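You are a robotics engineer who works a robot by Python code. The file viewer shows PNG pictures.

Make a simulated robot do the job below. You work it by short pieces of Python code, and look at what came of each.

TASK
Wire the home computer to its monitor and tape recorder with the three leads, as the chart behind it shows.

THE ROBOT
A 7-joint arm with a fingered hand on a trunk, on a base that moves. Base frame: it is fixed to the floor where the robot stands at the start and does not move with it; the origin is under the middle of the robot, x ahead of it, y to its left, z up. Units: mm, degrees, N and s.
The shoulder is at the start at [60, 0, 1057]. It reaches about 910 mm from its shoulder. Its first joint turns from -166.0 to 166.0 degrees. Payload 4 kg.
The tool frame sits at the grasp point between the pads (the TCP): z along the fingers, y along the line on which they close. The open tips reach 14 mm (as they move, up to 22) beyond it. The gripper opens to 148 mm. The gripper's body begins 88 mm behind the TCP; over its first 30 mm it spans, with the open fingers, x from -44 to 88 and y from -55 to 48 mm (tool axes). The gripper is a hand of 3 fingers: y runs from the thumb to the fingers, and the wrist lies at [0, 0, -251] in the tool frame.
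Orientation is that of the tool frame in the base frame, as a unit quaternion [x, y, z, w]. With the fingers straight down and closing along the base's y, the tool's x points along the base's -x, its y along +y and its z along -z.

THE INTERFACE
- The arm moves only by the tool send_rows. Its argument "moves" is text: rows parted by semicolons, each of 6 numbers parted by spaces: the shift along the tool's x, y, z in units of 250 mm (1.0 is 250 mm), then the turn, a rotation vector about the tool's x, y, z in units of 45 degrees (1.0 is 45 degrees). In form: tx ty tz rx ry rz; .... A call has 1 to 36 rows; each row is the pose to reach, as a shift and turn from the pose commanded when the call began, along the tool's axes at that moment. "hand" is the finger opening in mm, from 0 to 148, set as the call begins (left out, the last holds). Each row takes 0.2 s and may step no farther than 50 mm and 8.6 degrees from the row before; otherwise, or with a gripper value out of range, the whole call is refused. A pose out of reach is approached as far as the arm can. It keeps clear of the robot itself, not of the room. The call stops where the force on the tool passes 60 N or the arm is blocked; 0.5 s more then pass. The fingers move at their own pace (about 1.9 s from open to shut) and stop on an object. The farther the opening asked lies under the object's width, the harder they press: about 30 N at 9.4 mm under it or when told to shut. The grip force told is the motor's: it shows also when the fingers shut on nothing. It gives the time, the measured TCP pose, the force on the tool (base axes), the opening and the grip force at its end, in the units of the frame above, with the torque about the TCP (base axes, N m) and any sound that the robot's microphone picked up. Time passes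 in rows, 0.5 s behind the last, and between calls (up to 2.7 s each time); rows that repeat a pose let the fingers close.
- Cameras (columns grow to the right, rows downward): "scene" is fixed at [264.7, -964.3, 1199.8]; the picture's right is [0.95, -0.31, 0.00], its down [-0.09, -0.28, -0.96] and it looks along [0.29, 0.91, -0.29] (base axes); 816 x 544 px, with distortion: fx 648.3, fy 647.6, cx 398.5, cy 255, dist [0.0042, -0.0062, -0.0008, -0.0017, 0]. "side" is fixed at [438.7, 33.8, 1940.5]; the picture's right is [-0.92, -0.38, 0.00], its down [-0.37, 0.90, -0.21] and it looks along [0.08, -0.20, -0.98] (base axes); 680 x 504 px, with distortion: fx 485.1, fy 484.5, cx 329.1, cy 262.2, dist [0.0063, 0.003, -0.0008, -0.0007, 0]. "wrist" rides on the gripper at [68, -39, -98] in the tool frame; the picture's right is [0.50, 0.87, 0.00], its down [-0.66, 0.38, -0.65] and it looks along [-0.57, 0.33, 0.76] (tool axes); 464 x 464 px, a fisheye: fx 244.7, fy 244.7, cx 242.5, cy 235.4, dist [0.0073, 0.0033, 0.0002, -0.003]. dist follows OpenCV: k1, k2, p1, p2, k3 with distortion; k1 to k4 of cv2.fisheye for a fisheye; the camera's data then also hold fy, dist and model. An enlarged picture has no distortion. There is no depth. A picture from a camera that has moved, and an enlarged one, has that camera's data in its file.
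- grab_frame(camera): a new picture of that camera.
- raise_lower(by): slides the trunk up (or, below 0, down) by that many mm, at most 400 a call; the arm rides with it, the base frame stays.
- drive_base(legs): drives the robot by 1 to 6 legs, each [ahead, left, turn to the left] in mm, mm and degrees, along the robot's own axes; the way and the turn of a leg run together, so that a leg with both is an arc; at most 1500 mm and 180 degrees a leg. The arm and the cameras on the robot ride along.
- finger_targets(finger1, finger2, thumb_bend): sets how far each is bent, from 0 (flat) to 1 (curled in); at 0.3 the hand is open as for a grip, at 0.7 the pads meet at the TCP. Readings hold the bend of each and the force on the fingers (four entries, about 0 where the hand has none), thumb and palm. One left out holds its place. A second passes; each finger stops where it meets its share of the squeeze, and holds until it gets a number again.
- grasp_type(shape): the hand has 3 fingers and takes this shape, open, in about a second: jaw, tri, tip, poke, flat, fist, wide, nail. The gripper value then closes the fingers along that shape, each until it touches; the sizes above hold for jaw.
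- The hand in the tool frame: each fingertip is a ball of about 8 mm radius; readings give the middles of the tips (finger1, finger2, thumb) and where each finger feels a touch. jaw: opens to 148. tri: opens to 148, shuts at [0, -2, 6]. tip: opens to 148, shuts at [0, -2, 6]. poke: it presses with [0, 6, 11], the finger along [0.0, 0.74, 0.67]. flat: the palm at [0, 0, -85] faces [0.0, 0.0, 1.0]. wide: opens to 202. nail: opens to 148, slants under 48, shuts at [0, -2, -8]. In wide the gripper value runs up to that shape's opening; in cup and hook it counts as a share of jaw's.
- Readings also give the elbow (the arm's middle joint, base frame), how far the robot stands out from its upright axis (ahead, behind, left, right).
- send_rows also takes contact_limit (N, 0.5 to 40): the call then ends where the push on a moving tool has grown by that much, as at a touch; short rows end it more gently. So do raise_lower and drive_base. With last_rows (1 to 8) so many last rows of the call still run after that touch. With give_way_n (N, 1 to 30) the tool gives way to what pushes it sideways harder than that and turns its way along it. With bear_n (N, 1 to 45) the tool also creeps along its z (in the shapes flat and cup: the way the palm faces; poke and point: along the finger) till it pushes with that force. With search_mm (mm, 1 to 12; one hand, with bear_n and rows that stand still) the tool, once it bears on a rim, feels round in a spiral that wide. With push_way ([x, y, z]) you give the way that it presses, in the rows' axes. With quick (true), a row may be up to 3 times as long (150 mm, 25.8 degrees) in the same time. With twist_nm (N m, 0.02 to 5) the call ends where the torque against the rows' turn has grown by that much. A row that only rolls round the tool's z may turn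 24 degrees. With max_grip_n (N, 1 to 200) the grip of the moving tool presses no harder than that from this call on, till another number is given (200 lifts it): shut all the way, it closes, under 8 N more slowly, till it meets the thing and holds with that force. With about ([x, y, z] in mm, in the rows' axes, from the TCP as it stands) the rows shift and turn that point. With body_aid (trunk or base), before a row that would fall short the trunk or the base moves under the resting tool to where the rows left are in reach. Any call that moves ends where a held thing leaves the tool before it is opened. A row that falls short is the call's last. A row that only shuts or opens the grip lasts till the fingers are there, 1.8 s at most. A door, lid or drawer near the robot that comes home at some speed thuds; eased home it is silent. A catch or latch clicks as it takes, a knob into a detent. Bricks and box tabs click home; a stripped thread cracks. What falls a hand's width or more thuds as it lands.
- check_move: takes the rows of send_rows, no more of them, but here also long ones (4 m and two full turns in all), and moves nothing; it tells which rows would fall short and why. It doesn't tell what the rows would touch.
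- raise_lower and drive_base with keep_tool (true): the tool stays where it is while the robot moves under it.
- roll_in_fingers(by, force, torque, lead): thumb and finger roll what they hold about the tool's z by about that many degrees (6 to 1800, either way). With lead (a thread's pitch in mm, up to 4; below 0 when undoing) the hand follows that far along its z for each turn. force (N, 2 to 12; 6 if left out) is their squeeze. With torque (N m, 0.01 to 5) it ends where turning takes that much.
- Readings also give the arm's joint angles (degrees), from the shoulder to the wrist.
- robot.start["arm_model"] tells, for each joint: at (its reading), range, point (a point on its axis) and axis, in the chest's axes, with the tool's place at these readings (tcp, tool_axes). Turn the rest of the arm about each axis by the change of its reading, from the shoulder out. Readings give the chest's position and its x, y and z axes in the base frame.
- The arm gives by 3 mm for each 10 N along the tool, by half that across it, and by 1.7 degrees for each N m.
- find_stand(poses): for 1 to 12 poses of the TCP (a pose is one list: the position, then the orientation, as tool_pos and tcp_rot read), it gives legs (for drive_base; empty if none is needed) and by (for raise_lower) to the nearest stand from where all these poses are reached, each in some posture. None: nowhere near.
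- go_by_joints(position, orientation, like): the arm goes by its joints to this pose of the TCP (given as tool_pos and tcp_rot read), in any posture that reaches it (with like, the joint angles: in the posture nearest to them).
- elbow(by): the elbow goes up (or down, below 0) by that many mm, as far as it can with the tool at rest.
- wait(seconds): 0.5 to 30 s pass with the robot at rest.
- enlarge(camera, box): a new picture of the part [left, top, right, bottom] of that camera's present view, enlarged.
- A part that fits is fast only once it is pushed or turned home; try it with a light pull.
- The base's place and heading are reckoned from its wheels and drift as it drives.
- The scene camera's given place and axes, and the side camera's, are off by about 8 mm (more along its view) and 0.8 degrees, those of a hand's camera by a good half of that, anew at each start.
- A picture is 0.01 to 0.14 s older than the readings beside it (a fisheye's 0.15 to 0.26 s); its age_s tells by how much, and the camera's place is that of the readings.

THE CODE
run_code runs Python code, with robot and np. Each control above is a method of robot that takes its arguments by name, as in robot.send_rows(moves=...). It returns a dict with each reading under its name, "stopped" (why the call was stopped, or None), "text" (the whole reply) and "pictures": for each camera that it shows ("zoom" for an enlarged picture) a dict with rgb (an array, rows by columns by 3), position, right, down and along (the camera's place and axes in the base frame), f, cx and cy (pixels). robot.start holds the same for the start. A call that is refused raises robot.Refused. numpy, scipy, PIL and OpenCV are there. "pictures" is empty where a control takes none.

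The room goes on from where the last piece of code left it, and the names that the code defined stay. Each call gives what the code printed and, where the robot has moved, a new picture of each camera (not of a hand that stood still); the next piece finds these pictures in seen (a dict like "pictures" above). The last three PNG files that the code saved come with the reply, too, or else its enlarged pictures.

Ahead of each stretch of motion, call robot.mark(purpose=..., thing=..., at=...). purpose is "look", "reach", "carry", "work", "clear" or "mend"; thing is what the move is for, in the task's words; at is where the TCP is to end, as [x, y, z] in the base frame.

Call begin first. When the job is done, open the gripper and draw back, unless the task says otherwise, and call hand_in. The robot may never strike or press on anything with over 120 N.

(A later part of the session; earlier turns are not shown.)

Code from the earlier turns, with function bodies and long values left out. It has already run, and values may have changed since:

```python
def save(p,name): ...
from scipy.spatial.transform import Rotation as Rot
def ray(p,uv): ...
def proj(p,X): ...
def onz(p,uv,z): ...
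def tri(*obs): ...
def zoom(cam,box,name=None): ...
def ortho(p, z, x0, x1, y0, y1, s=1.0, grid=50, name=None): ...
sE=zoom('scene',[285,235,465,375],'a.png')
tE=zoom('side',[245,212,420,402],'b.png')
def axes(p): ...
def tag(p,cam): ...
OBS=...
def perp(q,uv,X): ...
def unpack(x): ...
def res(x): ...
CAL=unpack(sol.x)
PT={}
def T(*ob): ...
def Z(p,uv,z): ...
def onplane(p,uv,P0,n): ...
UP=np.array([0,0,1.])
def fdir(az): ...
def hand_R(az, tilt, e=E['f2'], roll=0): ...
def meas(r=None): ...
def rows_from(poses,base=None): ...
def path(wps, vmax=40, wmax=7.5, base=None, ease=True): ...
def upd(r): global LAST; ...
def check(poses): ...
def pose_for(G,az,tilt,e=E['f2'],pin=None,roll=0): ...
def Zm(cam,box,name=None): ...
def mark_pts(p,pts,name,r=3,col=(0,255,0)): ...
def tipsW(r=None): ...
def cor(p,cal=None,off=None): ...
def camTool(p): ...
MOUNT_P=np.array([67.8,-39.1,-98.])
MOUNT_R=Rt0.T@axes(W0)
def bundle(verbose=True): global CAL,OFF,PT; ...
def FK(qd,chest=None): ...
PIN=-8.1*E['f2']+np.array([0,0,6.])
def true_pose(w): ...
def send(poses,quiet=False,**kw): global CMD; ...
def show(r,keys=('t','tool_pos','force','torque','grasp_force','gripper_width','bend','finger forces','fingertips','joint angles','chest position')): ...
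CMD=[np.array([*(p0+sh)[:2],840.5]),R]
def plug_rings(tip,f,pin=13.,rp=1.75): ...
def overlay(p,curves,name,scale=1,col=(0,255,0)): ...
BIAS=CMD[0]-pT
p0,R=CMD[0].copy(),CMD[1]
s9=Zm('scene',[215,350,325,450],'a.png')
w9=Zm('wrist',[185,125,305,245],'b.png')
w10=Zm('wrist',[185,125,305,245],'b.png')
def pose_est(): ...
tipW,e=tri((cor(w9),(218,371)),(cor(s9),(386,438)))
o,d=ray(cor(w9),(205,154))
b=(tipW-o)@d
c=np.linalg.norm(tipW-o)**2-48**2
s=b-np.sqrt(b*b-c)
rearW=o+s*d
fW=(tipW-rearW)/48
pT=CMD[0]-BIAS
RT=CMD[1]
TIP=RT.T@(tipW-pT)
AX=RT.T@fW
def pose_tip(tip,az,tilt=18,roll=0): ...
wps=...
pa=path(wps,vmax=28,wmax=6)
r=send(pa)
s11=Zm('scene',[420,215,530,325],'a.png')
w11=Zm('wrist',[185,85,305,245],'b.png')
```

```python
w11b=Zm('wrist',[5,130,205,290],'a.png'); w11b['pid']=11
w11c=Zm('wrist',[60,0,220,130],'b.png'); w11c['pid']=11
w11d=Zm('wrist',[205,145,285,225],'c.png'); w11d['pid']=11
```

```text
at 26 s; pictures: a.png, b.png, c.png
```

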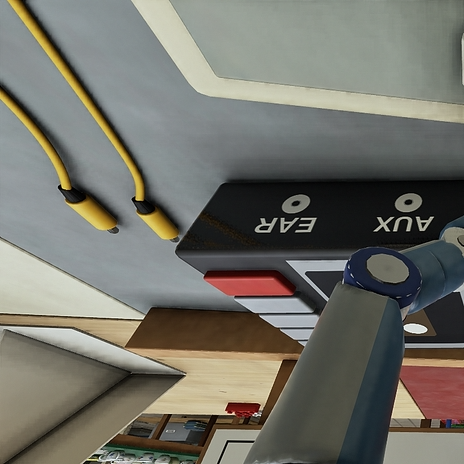

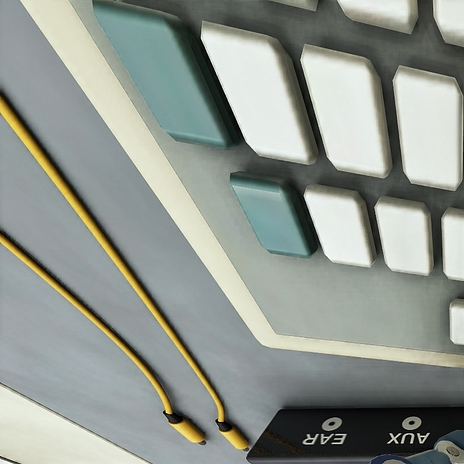

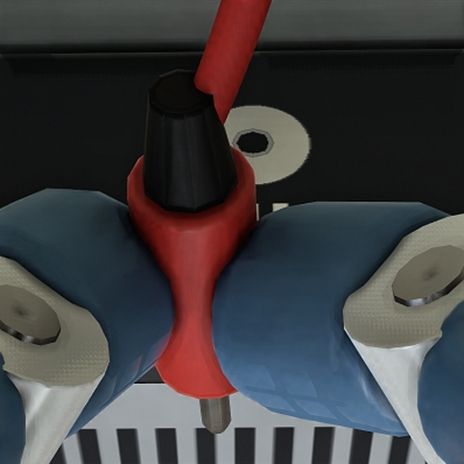

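```python
OBS['MIC']+=[(w11d,(253,143)),(s11,(420,463))]
OBS['EAR']+=[(w11b,(296,203))]; OBS['AUX']+=[(w11b,(408,202)),(w11,(24,269))]
OBS['reelA']+=[(w11b,(416,328)),(s11,(713,437))]
OBS['yFtip']+=[(w11b,(177,240))]; OBS['yNtip']+=[(w11b,(116,231))]
OBS['plate']=[(sE,(681,346)),(tE,(350,32)),(w11c,(275,333))]
OBS['tip11']=[(w11d,(216,429)),(s11,(407,283))]
OBS['rear11']=[(w11d,(180,93)),(s11,(248,295))]
OBS['tip9']=[(w9,(218,371)),(s9,(386,438))]
for k in ('k4n','k3n','k2n','k1n'): OBS.pop(k,None)
bundle(True)
print('true cam in tool',MOUNT_P+MOUNT_R@CAL['wrist'][:3])
def azp(v): v=v/np.linalg.norm(v); return round(np.degrees(np.arctan2(v[1],v[0])),2),round(np.degrees(np.arcsin(v[2])),2)
print('plug',azp(PT['tip11']-PT['rear11']),np.linalg.norm(PT['tip11']-PT['rear11']))
print('wall normal az',azp(np.cross(PT['MIC']-PT['EAR'],UP)))
print(PT['MIC']-PT['tip11'])
```

```text
{'scene': array([-2.67, -1.69,  1.73, -0.73, -0.2 , -1.31]), 'side': array([ 1.52,  4.71, -1.72,  0.07, -0.34,  0.13]), 'wrist': array([-0.73,  2.71,  0.95, -0.03, -0.15, -0.04])} {0: array([ 3.39, -1.84, -2.21,  0.3 ,  0.07,  0.02]), 1: array([-0.64,  2.23, -0.15,  0.02,  0.06,  0.1 ]), 2: array([ 0.45,  0.29, -0.23,  0.01, -0.02,  0.01]), 4: array([-0.06,  0.15, -0.14,  0.01, -0.  , -0.01]), 5: array([-0.02,  0.01,  0.  ,  0.  ,  0.  , -0.  ]), 9: array([ 1.24, -0.15, -0.09, -0.  , -0.04,  0.05]), 11: array([-2.84, -0.95,  1.08, -0.42,  0.08, -0.69])} 354.9
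reelA [ 687.   -250.76  886.89] [ 5.22  4.68  6.14 18.69  4.95]
reelB [ 734.32 -257.19  883.71] [0.24 0.34 0.48]
MIC [ 639.52 -165.7   845.33] [0.15 0.76 0.56 1.18 0.13]
AUX [ 635.81 -234.98  845.51] [0.28 0.93 0.27 0.55 0.36]
EAR [ 632.09 -304.09  845.51] [0.5  0.53 0.27 0.38]
rLtip [ 276.3  -389.07  826.58] [0.22 0.32 0.36 0.41 0.26 0.03 0.01 0.36]
rRtip [ 314.46 -395.62  826.92] [0.25 0.12 0.44 0.46 0.3  0.05 0.65]
k1f [503.8   56.43 882.33] [0.7  0.25 0.82]
s1b [ 384.42 -212.15  886.44] [0.55 0.57 0.2 ]
s1f [ 422.44 -219.6   886.43] [0.06 0.41 0.44]
sNb [435.78  69.18 885.97] [0.4  0.68 0.36]
sNf [474.    63.54 885.82] [0.98 1.13 0.18]
yFtip [ 678.19 -440.14  827.7 ] [0.47 0.3  0.41]
yNtip [ 665.52 -476.45  827.71] [0.44 0.21 0.52]
rLrear [ 285.   -341.65  825.8 ] [0.68 0.31 0.75]
rRrear [ 322.95 -347.62  827.56] [0.17 0.31 0.45 0.12]
plate [ 549.84 -265.67  873.71] [0.26 0.67 0.81]
tip11 [ 628.9  -171.23  903.62] [0.56 0.56]
rear11 [ 580.08 -170.74  903.95] [0.7 0.7]
tip9 [ 310.72 -402.84  846.27] [0.17 0.17]
[1.02 0.95 1.26 2.   2.99 1.37 2.41 3.58 1.95 2.67 3.34 3.14 1.28 1.56]
true cam in tool [ 65.12 -38.4  -99.05]
plug (np.float64(-0.58), np.float64(-0.39)) 48.824913406748955
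wall normal az (np.float64(-3.07), np.float64(0.0))
[ 10.62   5.52 -58.29]
at 26 s; pictures: none, as the robot has not moved
```

```python
OBS['reelA']=[o for o in OBS['reelA'] if o[0] is not w11b]; OBS['reelB']+=[(w11b,(416,328))]
bundle(True)
print('true cam in tool',MOUNT_P+MOUNT_R@CAL['wrist'][:3])
print('plug',azp(PT['tip11']-PT['rear11']),np.linalg.norm(PT['tip11']-PT['rear11']))
print('wall normal az',azp(np.cross(PT['MIC']-PT['EAR'],UP)))
print(PT['MIC']-PT['tip11'])
# deck's front edge as seen in the wrist view (outer edge of the cream rim)
print([Z(w11,uv,PT['plate'][2]-2) for uv in [(5,106),(230,126),(460,153)]])
print([Z(s11,uv,PT['plate'][2]-2) for uv in [(297,540),(200,350),(110,165)]])
```

```text
{'scene': array([-1.65, -3.15, -2.57, -0.93, -0.17, -1.16]), 'side': array([ 0.5 ,  5.36, -5.35,  0.13, -0.32,  0.22]), 'wrist': array([-0.51,  3.  ,  0.78,  0.11, -0.23, -0.01])} {0: array([ 3.03, -1.74, -1.59,  0.27,  0.11, -0.  ]), 1: array([-0.85,  1.35, -0.67,  0.02,  0.07,  0.1 ]), 2: array([ 0.41,  0.33, -0.4 ,  0.02, -0.02,  0.01]), 4: array([ 0.05,  0.14, -0.19,  0.01, -0.01, -0.  ]), 5: array([ 0.09, -0.01, -0.05,  0.  , -0.  ,  0.  ]), 9: array([ 1.21, -0.15, -0.09, -0.  , -0.04,  0.05]), 11: array([-3.18, -0.61,  1.45, -0.4 ,  0.07, -0.53])} 75.0
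reelA [ 685.45 -255.94  881.22] [0.5  0.41 0.31 0.07]
reelB [ 736.68 -258.55  881.23] [0.34 0.12 0.35 0.4 ]
MIC [ 641.58 -166.05  842.44] [0.23 0.22 0.28 0.34 0.2 ]
AUX [ 637.74 -235.95  842.86] [0.38 0.45 0.2  0.27 0.11]
EAR [ 633.66 -305.7   843.23] [0.48 0.55 0.16 0.25]
rLtip [ 275.76 -390.29  825.22] [0.25 0.41 0.41 0.39 0.26 0.04 0.02 0.35]
rRtip [ 314.15 -396.98  825.5 ] [0.25 0.16 0.41 0.44 0.31 0.03 0.65]
k1f [505.21  56.99 879.68] [0.7  0.21 0.79]
s1b [ 384.8  -212.7   884.84] [0.45 0.52 0.24]
s1f [ 423.   -220.27  884.74] [0.17 0.44 0.52]
sNb [436.84  69.89 883.53] [0.38 0.62 0.33]
sNf [475.27  64.17 883.26] [1.02 1.2  0.22]
yFtip [ 679.82 -442.68  825.71] [0.3  0.35 0.26]
yNtip [ 666.97 -479.17  825.86] [0.29 0.11 0.29]
rLrear [ 284.61 -342.7   824.27] [0.62 0.29 0.71]
rRrear [ 322.77 -348.8   825.89] [0.17 0.31 0.48 0.09]
plate [ 550.77 -267.13  871.76] [0.24 0.6  0.51]
tip11 [ 631.64 -170.75  901.17] [0.12 0.12]
rear11 [ 582.19 -170.35  901.37] [0.67 0.67]
tip9 [ 310.42 -404.32  845.09] [0.17 0.17]
[1.09 1.41 1.32 1.99 3.54 1.29 2.6  3.66 2.   2.76 3.37 3.73 1.46 1.58]
true cam in tool [ 65.14 -38.15 -99.37]
plug (np.float64(-0.46), np.float64(-0.24)) 49.45716253110957
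wall normal az (np.float64(-3.24), np.float64(0.0))
[  9.93   4.69 -58.73]
[array([ 570.6, -211.1,  869.8]), array([ 577.9, -165.7,  869.8]), array([ 587.5, -116.2,  869.8])]
[array([ 560.4, -266.4,  869.8]), array([ 584.8, -128.5,  869.8]), array([619. ,  55.7, 869.8])]
at 26 s; pictures: none, as the robot has not moved
```

```python
def rel_pose(tip_now,shift,dyaw=0,dpitch=0,az=0,base=None):
    # pose that moves the point tip_now (given in the tool frame) by shift and turns about it
    p,R=CMD if base is None else base
    X=p+R@tip_now
    left=np.cross(UP,fdir(az))
    dR=Rot.from_rotvec(np.radians(dyaw)*UP).as_matrix()@Rot.from_rotvec(-np.radians(dpitch)*left).as_matrix()
    R2=dR@R
    return X+np.array(shift)-R2@tip_now,R2
pT,RT=true_pose(w11); TIP=RT.T@(PT['tip11']-pT); print(TIP)
nR=fdir(-3.2)
d=PT['MIC']-PT['tip11']-3.0*nR
wps=[rel_pose(TIP,[d[0],d[1],-8],-2.7),rel_pose(TIP,[d[0],d[1],-28],-2.7)]
r=send(path(wps,vmax=10))
r=send([(CMD[0]-UP*s,CMD[1]) for s in (5,10,15,20)],contact_limit=4)
s12=Zm('scene',[425,250,535,340],'a.png'); w12=Zm('wrist',[195,140,295,240],'b.png'); w12['pid']=12
```

```text
[-16.89   8.22  26.86]
t 27.7 | tool_pos [617.1, -160.0, 892.4] | force [-0.2, -0.2, -0.2] | torque [0.03, 0.04, 0.0] | grasp_force 10.4 | gripper_width 4.4 | bend [0.69, 0.04, 0.7] | finger forces [10.4, 0.0, 0.0, 0.0, 9.6, 0.1] | fingertips [[9.2, 1.6, 6.9], [-96.6, 55.5, -11.3], [0.4, -15.0, 10.8]] | joint angles [5.1, 37.7, -17.6, 92.5, 24.8, 35.7, -90.2] | chest position [-0.6, 0.5, 1058.3]
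    touch: [[10.0, -3.3, 14.0], -, [3.0, -11.6, 11.7]]
   meas-cmd [-0.55 -0.08 -1.29] [-0.19  0.16  0.25]
t 29.7 | tool_pos [616.3, -159.0, 872.4] | force [-0.4, -0.1, -0.7] | torque [0.0, 0.0, 0.0] | grasp_force 0.1 | gripper_width 0.0 | bend [0.7, 0.04, 0.7] | finger forces [0.1, 0.0, 0.0, 0.0, 0.0, 0.0] | fingertips [[7.3, 4.8, 5.7], [-96.6, 55.5, -11.3], [0.5, -7.3, 6.9]] | joint angles [6.0, 39.4, -16.2, 93.4, 25.6, 33.1, -91.2] | chest position [-0.6, 0.6, 1058.3]
    stopped in row 4: the held thing left the tool; the commanded pose is now the measured one
   meas-cmd [-1.   -0.74 -0.57] [0. 0. 0.]
at 30 s; pictures: scene, wrist, side, a.png, b.png
```

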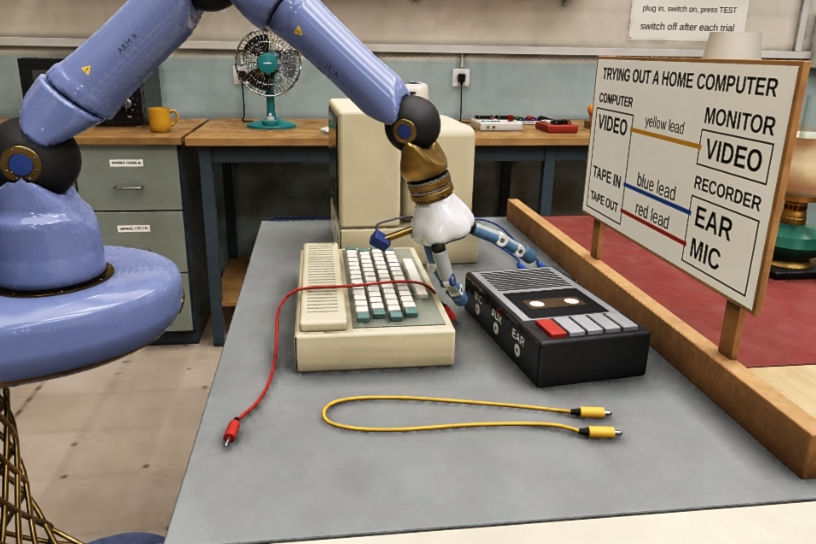

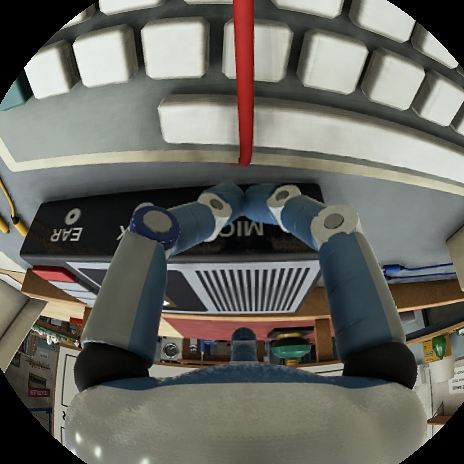

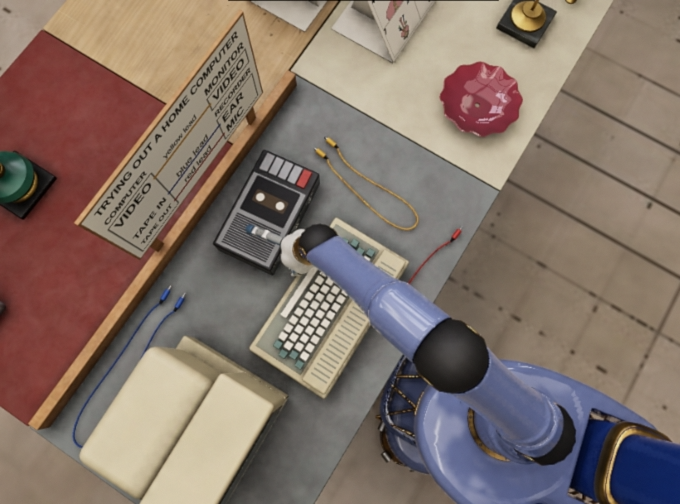

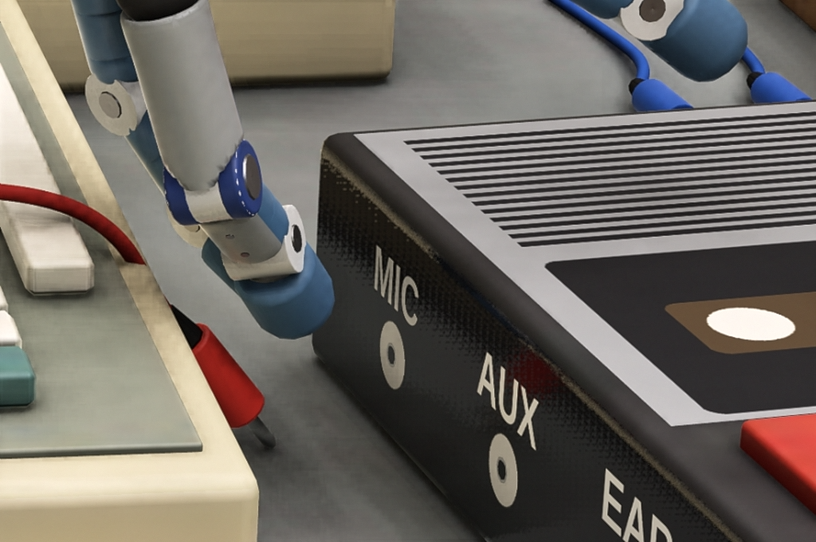

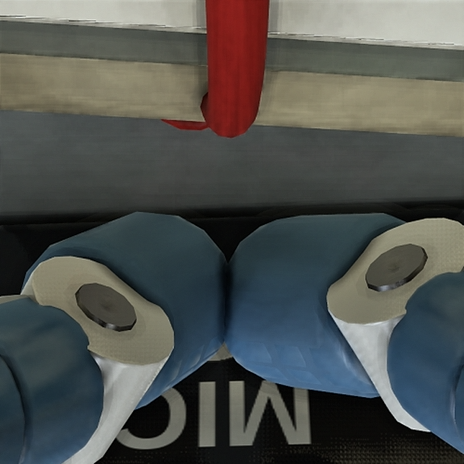

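```python
s13=Zm('scene',[190,370,310,460],'a.png'); t13=Zm('side',[400,205,490,290],'b.png')
for uv in [(270,443),(247,412),(207,332),(178,308),(140,262),(60,205)]: print(onplane(s12,uv,[600,-168,850],[0.056,1,0]))
```

```text
[ 609.34 -168.52  823.92]
[ 603.11 -168.17  832.57]
[ 592.11 -167.56  854.14]
[ 584.62 -167.14  860.87]
[ 574.77 -166.59  873.28]
[ 554.75 -165.47  889.02]
at 30 s; pictures: a.png, b.png
```

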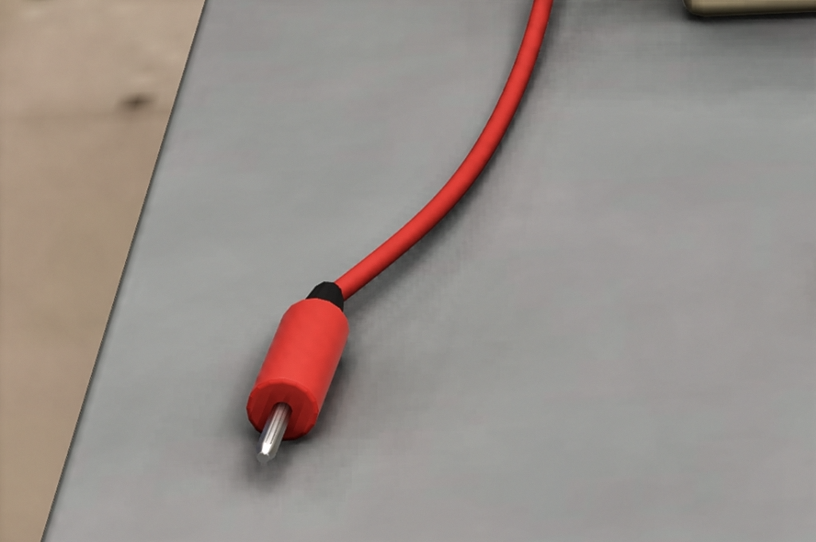

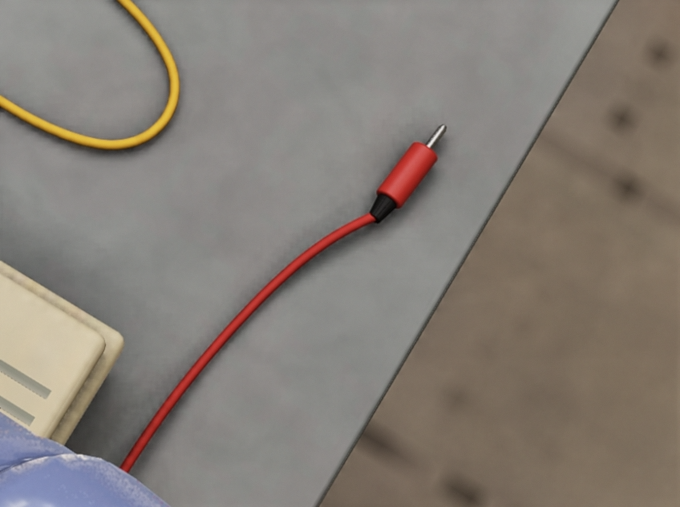

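```python
tL,e=T((s13,(264,457)),(t13,(445,126))); rL,e2=T((s13,(328,292)),(t13,(376,219))); print(tL,e,rL,e2,azp(tL-rL),np.linalg.norm(tL-rL))
azL=azp(tL-rL)[0]
# grip 15 mm behind the body's face; heights as the hand found them at the table
GL=rL+21*fdir(azL); GL[2]=832.0
BIAS=np.array([1.0,0.7,0.6])
p,R=pose_for(GL+[0,0,22],azL,18,roll=-2.5)
robot.mark(purpose='reach',thing='red lead, second plug',at=[float(v) for v in p-[0,0,22]])
p0,R0=CMD
wps=[(p0+[0,0,45],R0),pose_for([520,-230,945],-30,18),pose_for([340,-335,915],-85,18),(p+BIAS,R)]
pa=path(wps,vmax=35,wmax=7); print(len(pa))
r=send(pa)
r=upd(robot.finger_targets(finger1=0.64,thumb_bend=0.64)); show(r)
w14=Zm('wrist',[185,105,305,245]); w14['pid']=14
overlay(w14,plug_rings(tL,tL-rL)+[[t] for t in tipsW()],'b.png',1.5)
```

```text
[ 272.6 -389.3  825.2] [0. 0.] [ 285.9 -342.1  825.6] [0.3 0.3] (np.float64(-105.74), np.float64(-0.47)) 49.03967781297097
19
t 33.9 | tool_pos [279.3, -366.4, 860.4] | force [-0.8, 0.5, -0.1] | torque [-0.04, 0.0, -0.01] | grasp_force 0.0 | gripper_width 0.0 | bend [0.7, 0.04, 0.7] | finger forces [0.0, 0.1, 0.0, 0.1, 0.0, 0.0] | fingertips [[8.1, 4.4, 5.8], [-96.6, 55.5, -11.3], [0.5, -7.3, 6.9]] | joint angles [6.5, 36.9, -52.8, 121.1, 27.2, 28.1, -28.5] | chest position [-0.5, 0.5, 1058.5]
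   meas-cmd [-0.66  0.94 -2.4 ] [-0.09 -0.06 -0.13]
t 34.7 | tool_pos [279.3, -366.3, 860.8] | force [0.5, -0.7, 0.9] | torque [0.0, -0.01, -0.01] | grasp_force 0.1 | gripper_width 18.0 | bend [0.64, 0.04, 0.64] | finger forces [0.1, 0.0, 0.0, 0.1, 0.0, 0.0] | fingertips [[16.4, 10.5, 5.6], [-96.6, 55.5, -11.3], [0.6, -18.8, 5.6]] | joint angles [6.4, 36.8, -52.8, 121.1, 27.1, 28.1, -28.6] | chest position [-0.6, 0.6, 1058.5]
    mean force: [-0.02, -0.14, -0.11]
at 35 s; pictures: scene, wrist, side, b.png
```

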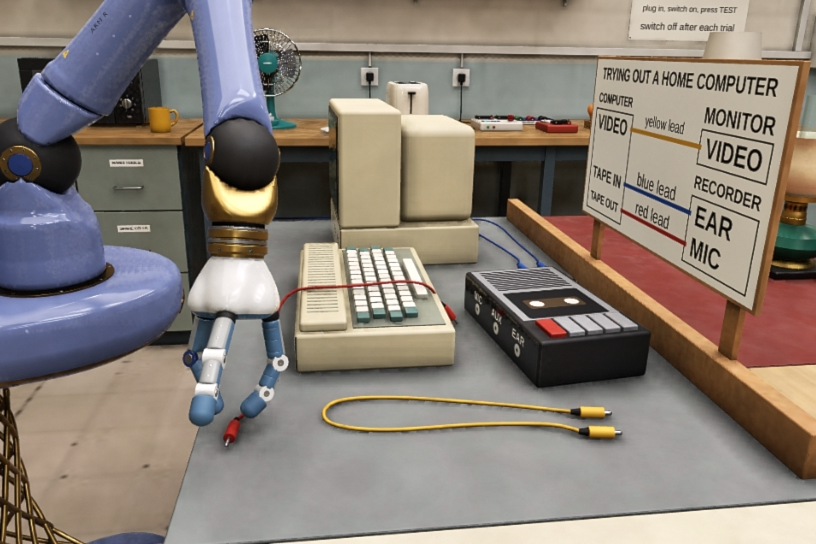

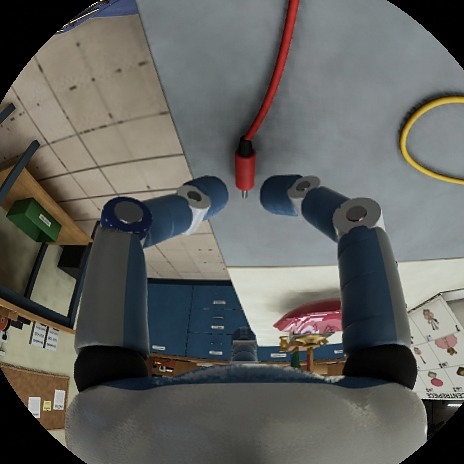

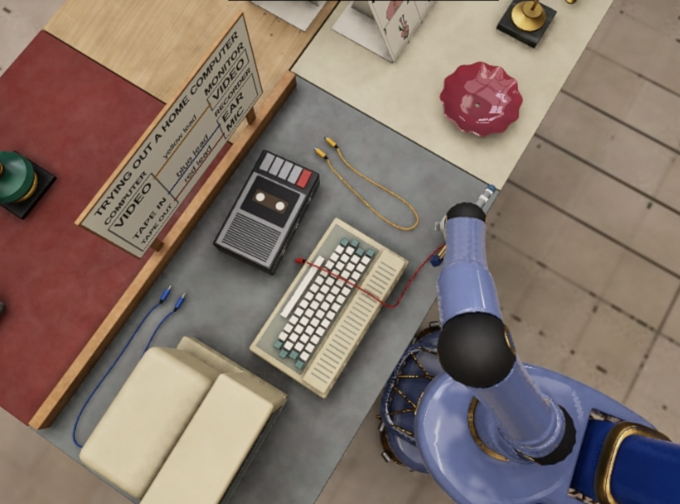

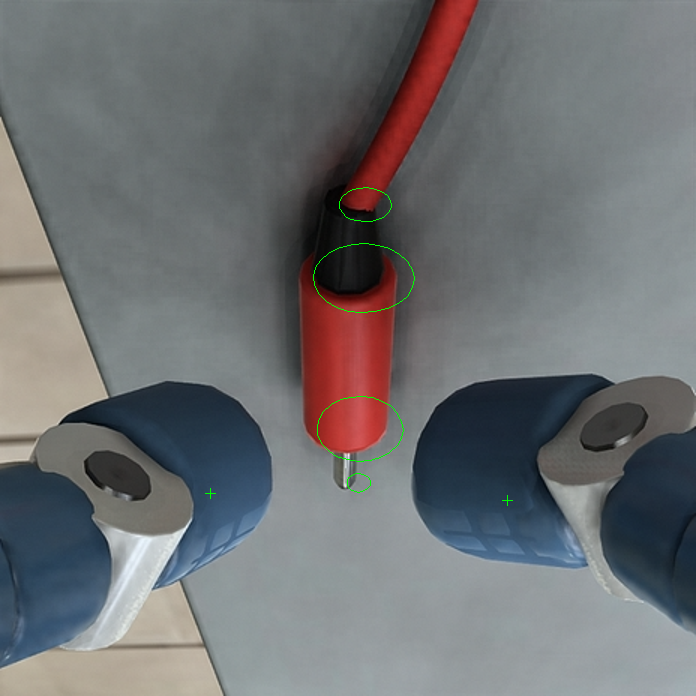

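```python
p0,R=CMD[0].copy(),CMD[1]
r=send([(p0-UP*d,R) for d in (5,12,17)],quiet=True)
p0=CMD[0].copy()
r=send([(p0-UP*d,R) for d in (2,3.5,5,6,7,8,9,10)],contact_limit=4)
w15=Zm('wrist',[185,125,305,245],'a.png'); w15['pid']=15
```

```text
t 37.9 | tool_pos [279.0, -369.0, 838.6] | force [-0.1, -1.9, 3.4] | torque [0.02, -0.05, -0.01] | grasp_force 1.8 | gripper_width 18.1 | bend [0.64, 0.04, 0.64] | finger forces [3.8, 0.0, 0.0, 0.0, 0.0, 0.0] | fingertips [[15.9, 8.9, 5.8], [-96.6, 55.5, -11.3], [-0.3, -20.2, 6.0]] | joint angles [9.7, 38.8, -48.9, 121.3, 29.2, 24.9, -29.8] | chest position [-0.8, 0.6, 1058.5]
    touch: [[17.5, 4.1, 14.1], -, -]
    stopped in row 8: the force on the tool changed by as much as was asked; the commanded pose now lies on the row's line, as far along as the tool got
   meas-cmd [-0.96 -1.66 -0.6 ] [-0.19 -0.1  -0.12]
at 38 s; pictures: scene, wrist, side, a.png
```

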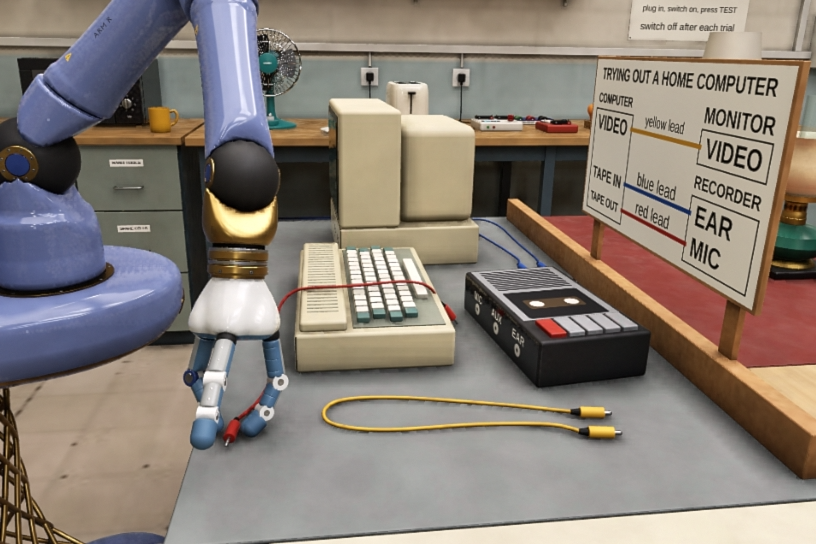

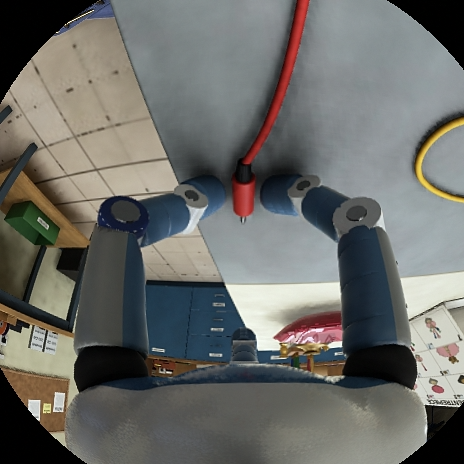

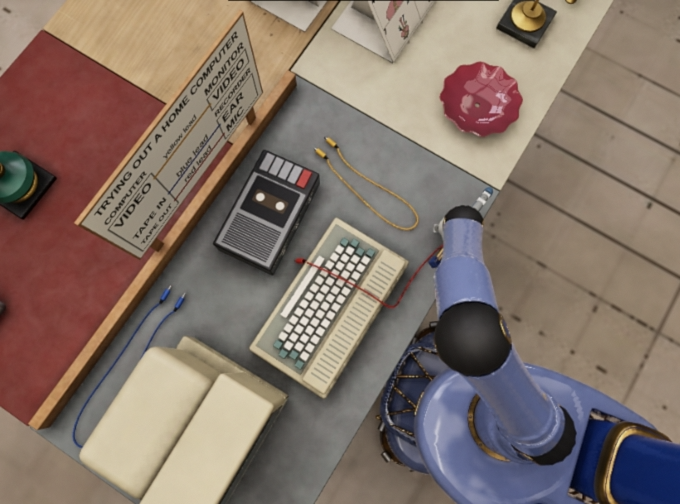

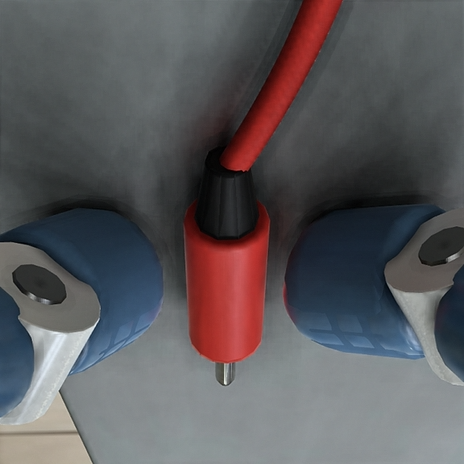

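```python
r=upd(robot.finger_targets(finger1=0.695,thumb_bend=0.705)); show(r)
s16=Zm('scene',[185,385,285,452],'a.png'); w16=Zm('wrist',[205,145,285,225],'b.png'); w16['pid']=16
```

```text
t 39.2 | tool_pos [278.0, -367.1, 840.0] | force [0.2, 1.7, 6.4] | torque [0.04, -0.09, -0.01] | grasp_force 8.8 | gripper_width 4.6 | bend [0.65, 0.04, 0.69] | finger forces [11.3, 0.1, 0.0, 0.1, 6.1, 0.0] | fingertips [[11.6, 10.2, 7.8], [-96.6, 55.5, -11.3], [0.3, -6.3, 3.2]] | joint angles [9.6, 38.6, -48.9, 121.5, 29.1, 25.0, -29.9] | chest position [-0.8, 1.0, 1058.5]
    mean force: [0.62, 0.81, 5.79]
    touch: [[11.2, 4.8, 14.7], -, [4.6, -4.3, 10.5]]
at 39 s; pictures: scene, wrist, side, a.png, b.png
```

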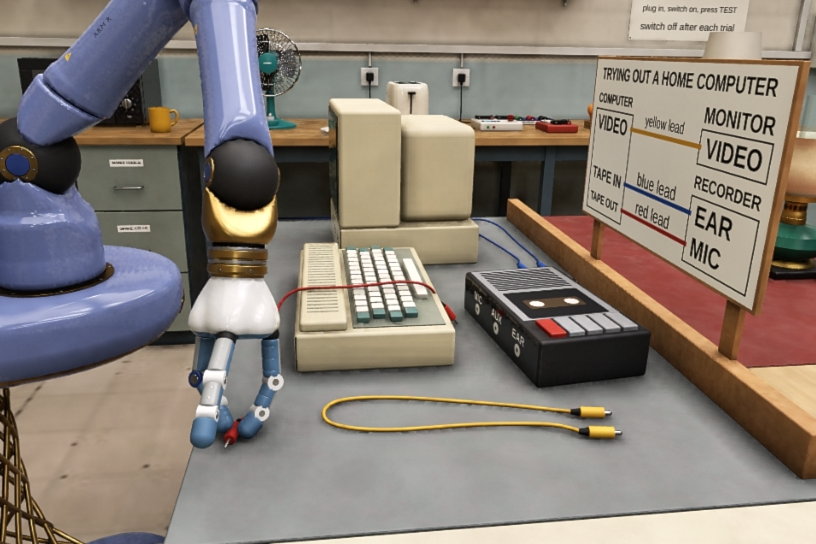

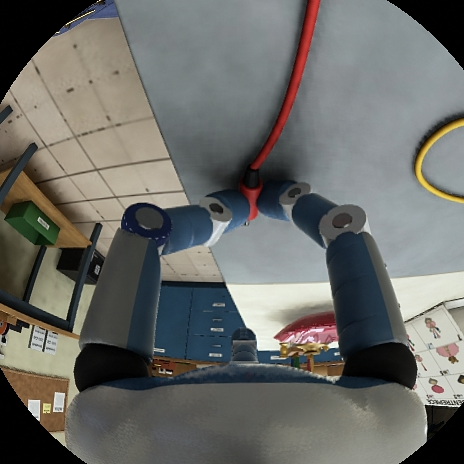

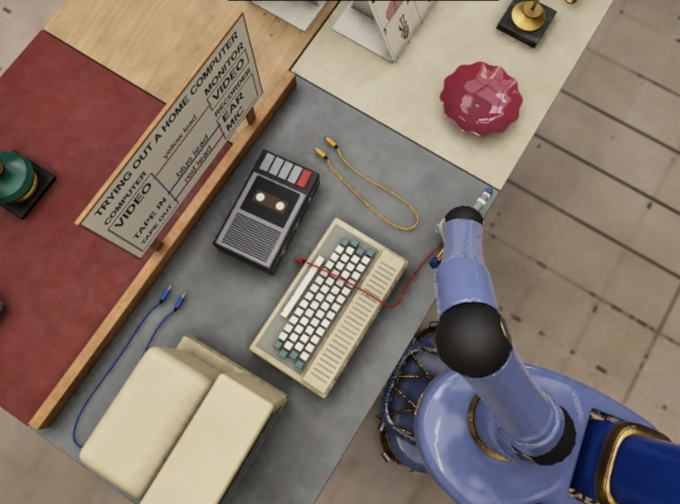

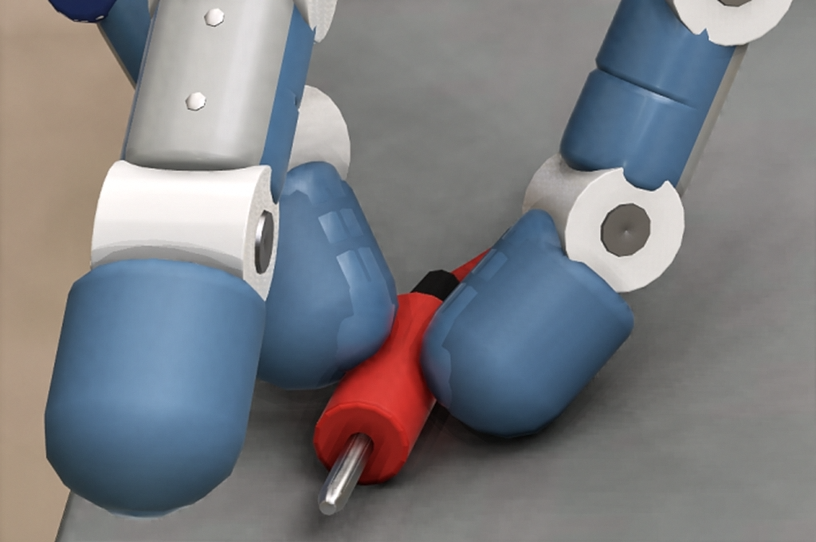

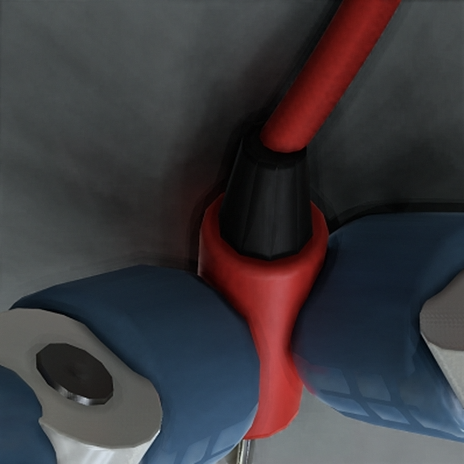

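```python
robot.mark(purpose='mend',thing='red lead, second plug',at=[279,-368,839])
r=upd(robot.finger_targets(finger1=0.645,thumb_bend=0.645)); show(r)
w17=Zm('wrist',[185,125,305,245],'a.png'); w17['pid']=17
```

```text
t 40.7 | tool_pos [277.8, -368.5, 841.4] | force [1.0, -0.6, 7.4] | torque [-0.04, -0.08, 0.0] | grasp_force 2.9 | gripper_width 13.5 | bend [0.65, 0.04, 0.64] | finger forces [7.2, 0.0, 0.0, 0.1, 0.1, 0.0] | fingertips [[10.7, 9.0, 8.3], [-96.6, 55.5, -11.3], [0.5, -15.9, 4.3]] | joint angles [9.6, 38.5, -49.0, 121.4, 29.2, 24.9, -29.8] | chest position [-0.7, 0.9, 1058.6]
    mean force: [-0.11, 0.51, 5.94]
    touch: [[13.1, 4.5, 17.8], -, -]
at 41 s; pictures: scene, wrist, side, a.png
```

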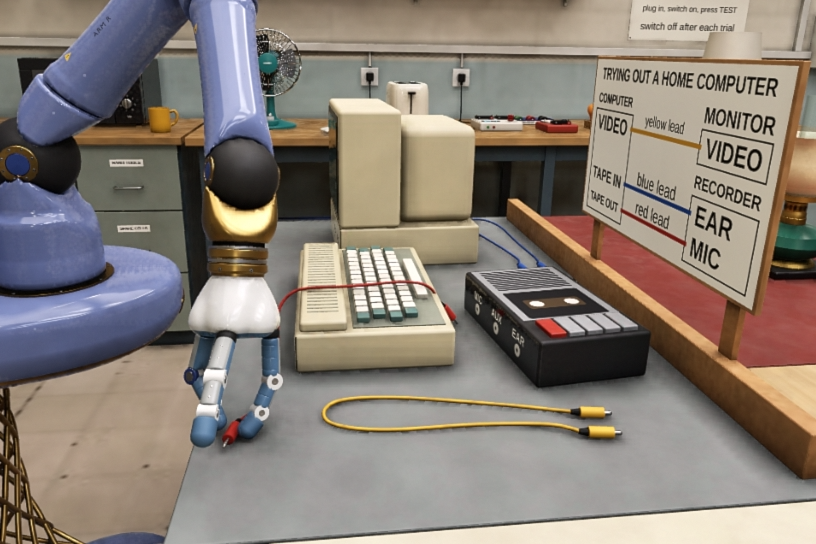

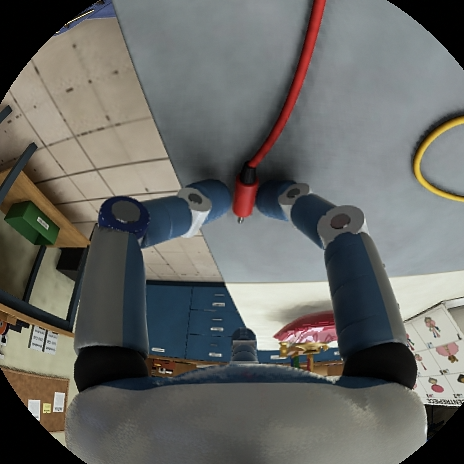

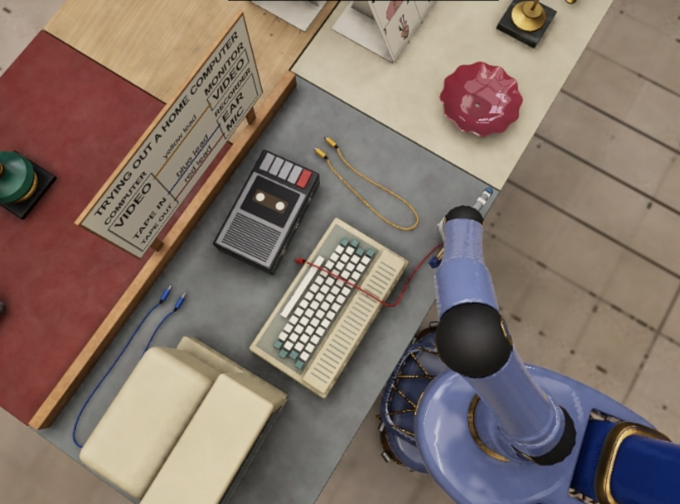

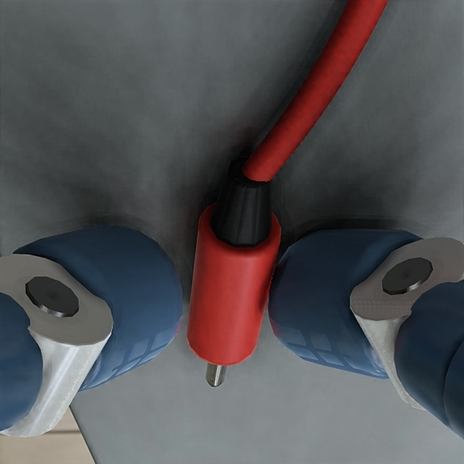

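```python
p0,R0=CMD[0].copy(),CMD[1]
G=p0+R0@PIN
R=hand_R(azL-3,18,roll=0.3); G2=G+0.5*fdir(azL)
p=G2-R@PIN
r=send([(p+UP*2.0,R),(p+UP*3.5,R),(p+UP*3.5,R)])
w18=Zm('wrist',[185,125,305,245],'a.png'); w18['pid']=18
```

```text
t 41.8 | tool_pos [277.2, -367.7, 841.1] | force [0.2, 0.2, 0.4] | torque [-0.01, 0.03, 0.01] | grasp_force 0.1 | gripper_width 14.7 | bend [0.66, 0.04, 0.64] | finger forces [0.0, 0.0, 0.0, 0.0, 0.1, 0.0] | fingertips [[8.4, 10.7, 7.5], [-96.6, 55.5, -11.3], [-0.9, -17.7, 4.3]] | joint angles [10.4, 37.4, -48.6, 122.4, 30.8, 23.8, -29.0] | chest position [-0.6, 0.6, 1058.5]
   meas-cmd [-1.95 -0.08 -1.61] [0.36 0.25 0.12]
at 42 s; pictures: scene, wrist, side, a.png
```

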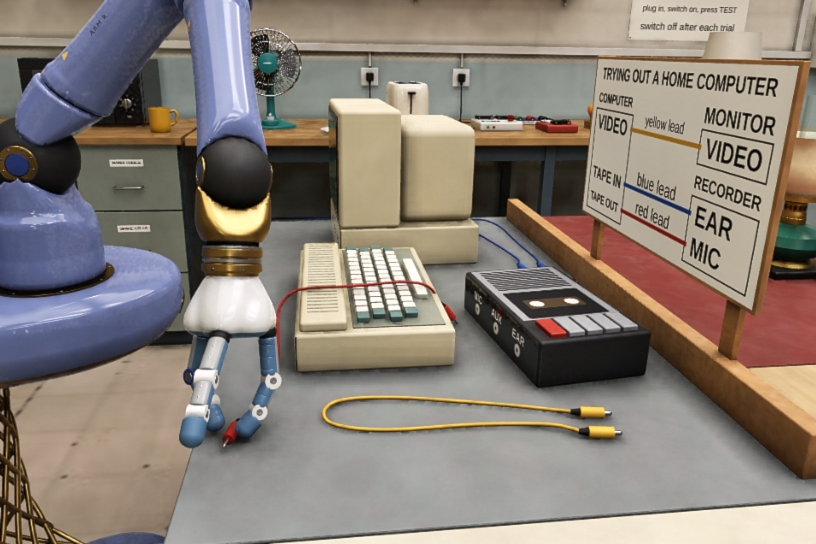

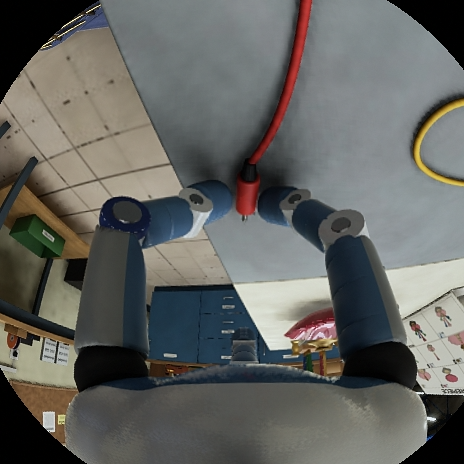

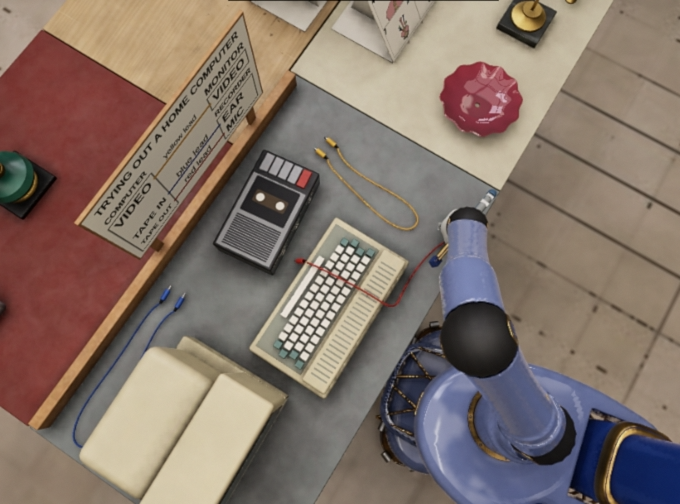

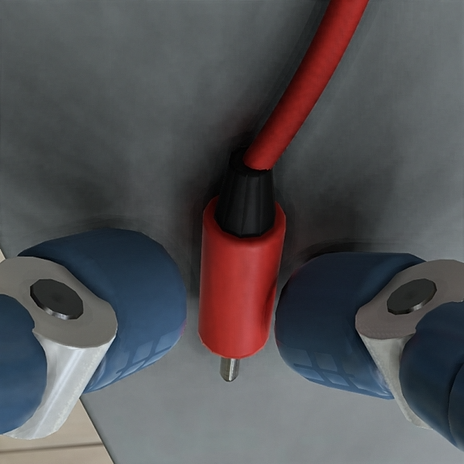

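```python
r=upd(robot.finger_targets(finger1=0.60,thumb_bend=0.60)); show(r)
r=upd(robot.finger_targets(finger1=0.642,thumb_bend=0.642)); show(r)
w19=Zm('wrist',[185,125,305,245],'a.png'); w19['pid']=19
```

```text
t 42.8 | tool_pos [277.1, -367.7, 841.1] | force [-0.7, -0.1, -0.2] | torque [0.02, 0.0, 0.0] | grasp_force 0.2 | gripper_width 31.1 | bend [0.6, 0.04, 0.6] | finger forces [0.0, 0.1, 0.0, 0.0, 0.0, 0.1] | fingertips [[23.0, 12.7, 6.0], [-96.6, 55.5, -11.3], [0.7, -25.4, 6.3]] | joint angles [10.4, 37.4, -48.6, 122.4, 30.8, 23.8, -29.0] | chest position [-0.6, 0.6, 1058.5]
    mean force: [0.18, -0.06, 0.11]
t 43.7 | tool_pos [277.1, -367.8, 841.1] | force [-0.3, 0.2, 0.8] | torque [-0.02, -0.01, -0.04] | grasp_force 0.0 | gripper_width 18.2 | bend [0.64, 0.04, 0.64] | finger forces [0.1, 0.0, 0.1, 0.1, 0.1, 0.0] | fingertips [[15.7, 8.8, 7.1], [-96.6, 55.5, -11.3], [0.3, -19.1, 5.7]] | joint angles [10.4, 37.4, -48.6, 122.4, 30.8, 23.8, -29.0] | chest position [-0.6, 0.6, 1058.5]
    mean force: [0.22, -0.27, 0.09]
at 44 s; pictures: scene, wrist, side, a.png
```

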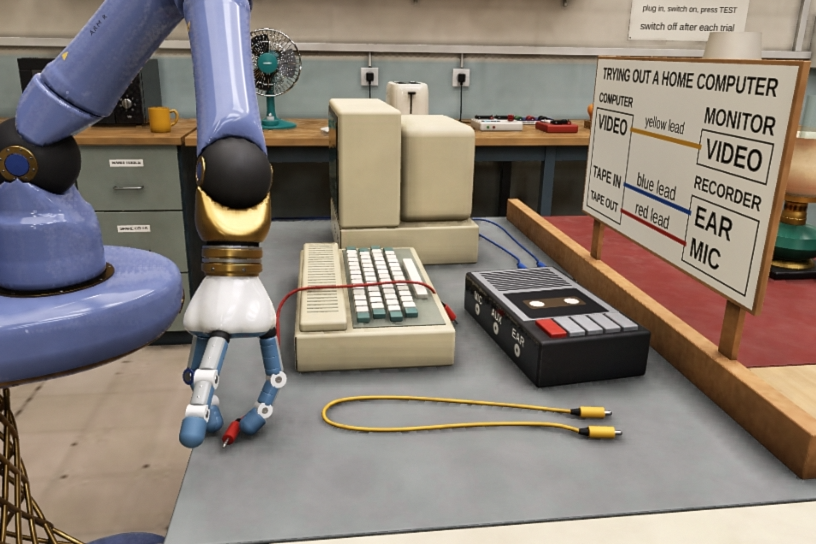

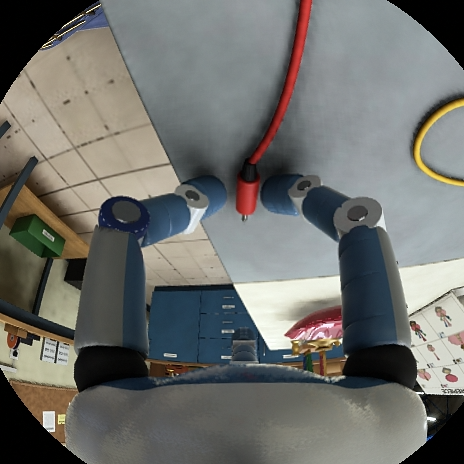

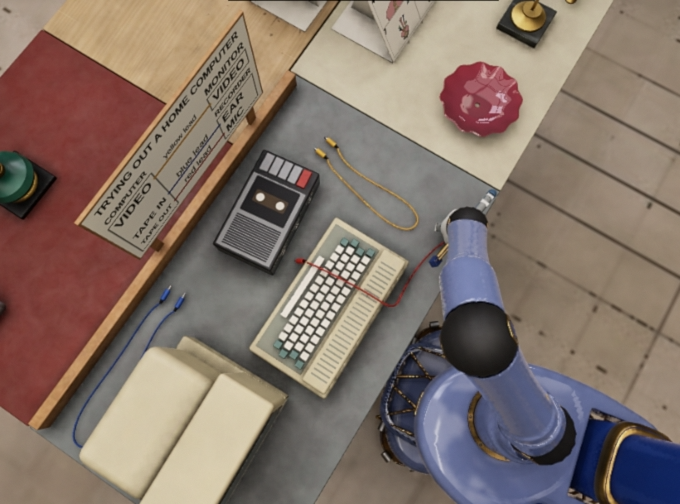

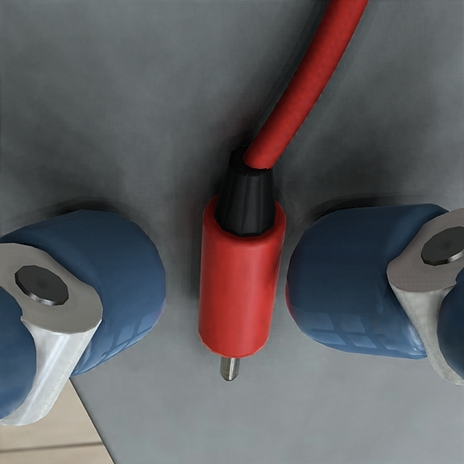

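```python
azL2=azL-7
f=fdir(azL2); left=np.cross(UP,f)
p1,R1=rel_pose(PIN,1.7*left+0.5*f,dyaw=-4)
r=send([(p1-UP*d,R1) for d in (0.8,1.6,2.3,3,3.6,4.2,4.8)],contact_limit=1.8)
r=upd(robot.finger_targets(finger1=0.68,thumb_bend=0.688)); show(r)
s20=Zm('scene',[185,385,285,452],'a.png'); w20=Zm('wrist',[185,125,305,245],'b.png'); w20['pid']=20
```

```text
t 45.6 | tool_pos [277.8, -369.1, 839.3] | force [0.5, 0.9, 2.2] | torque [0.06, 0.03, -0.01] | grasp_force 1.1 | gripper_width 17.7 | bend [0.64, 0.04, 0.64] | finger forces [0.1, 0.0, 0.0, 0.0, 2.0, 0.0] | fingertips [[17.4, 9.8, 6.2], [-96.6, 55.5, -11.3], [0.3, -19.1, 5.7]] | joint angles [9.5, 39.4, -49.8, 120.9, 31.7, 25.8, -25.1] | chest position [-0.7, 0.7, 1058.6]
    touch: [-, -, [4.9, -20.0, 15.2]]
    stopped in row 7: the force on the tool changed by as much as was asked; the commanded pose now lies on the row's line, as far along as the tool got
   meas-cmd [-2.34 -0.51 -0.6 ] [ 0.38  0.31 -0.08]
t 46.7 | tool_pos [277.8, -369.3, 839.8] | force [0.3, -1.6, 2.4] | torque [-0.03, 0.01, -0.02] | grasp_force 8.3 | gripper_width 5.9 | bend [0.68, 0.04, 0.7] | finger forces [6.8, 0.0, 0.0, 0.0, 9.1, 0.0] | fingertips [[10.7, 6.0, 5.7], [-96.6, 55.5, -11.3], [-0.4, -12.1, 7.6]] | joint angles [9.4, 39.4, -49.9, 121.0, 31.7, 25.7, -25.0] | chest position [-0.7, 0.6, 1058.6]
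    mean force: [0.17, 0.47, 1.78]
    touch: [[8.6, 1.6, 7.8], -, [4.4, -9.2, 10.8]]
at 47 s; pictures: scene, wrist, side, a.png, b.png
```

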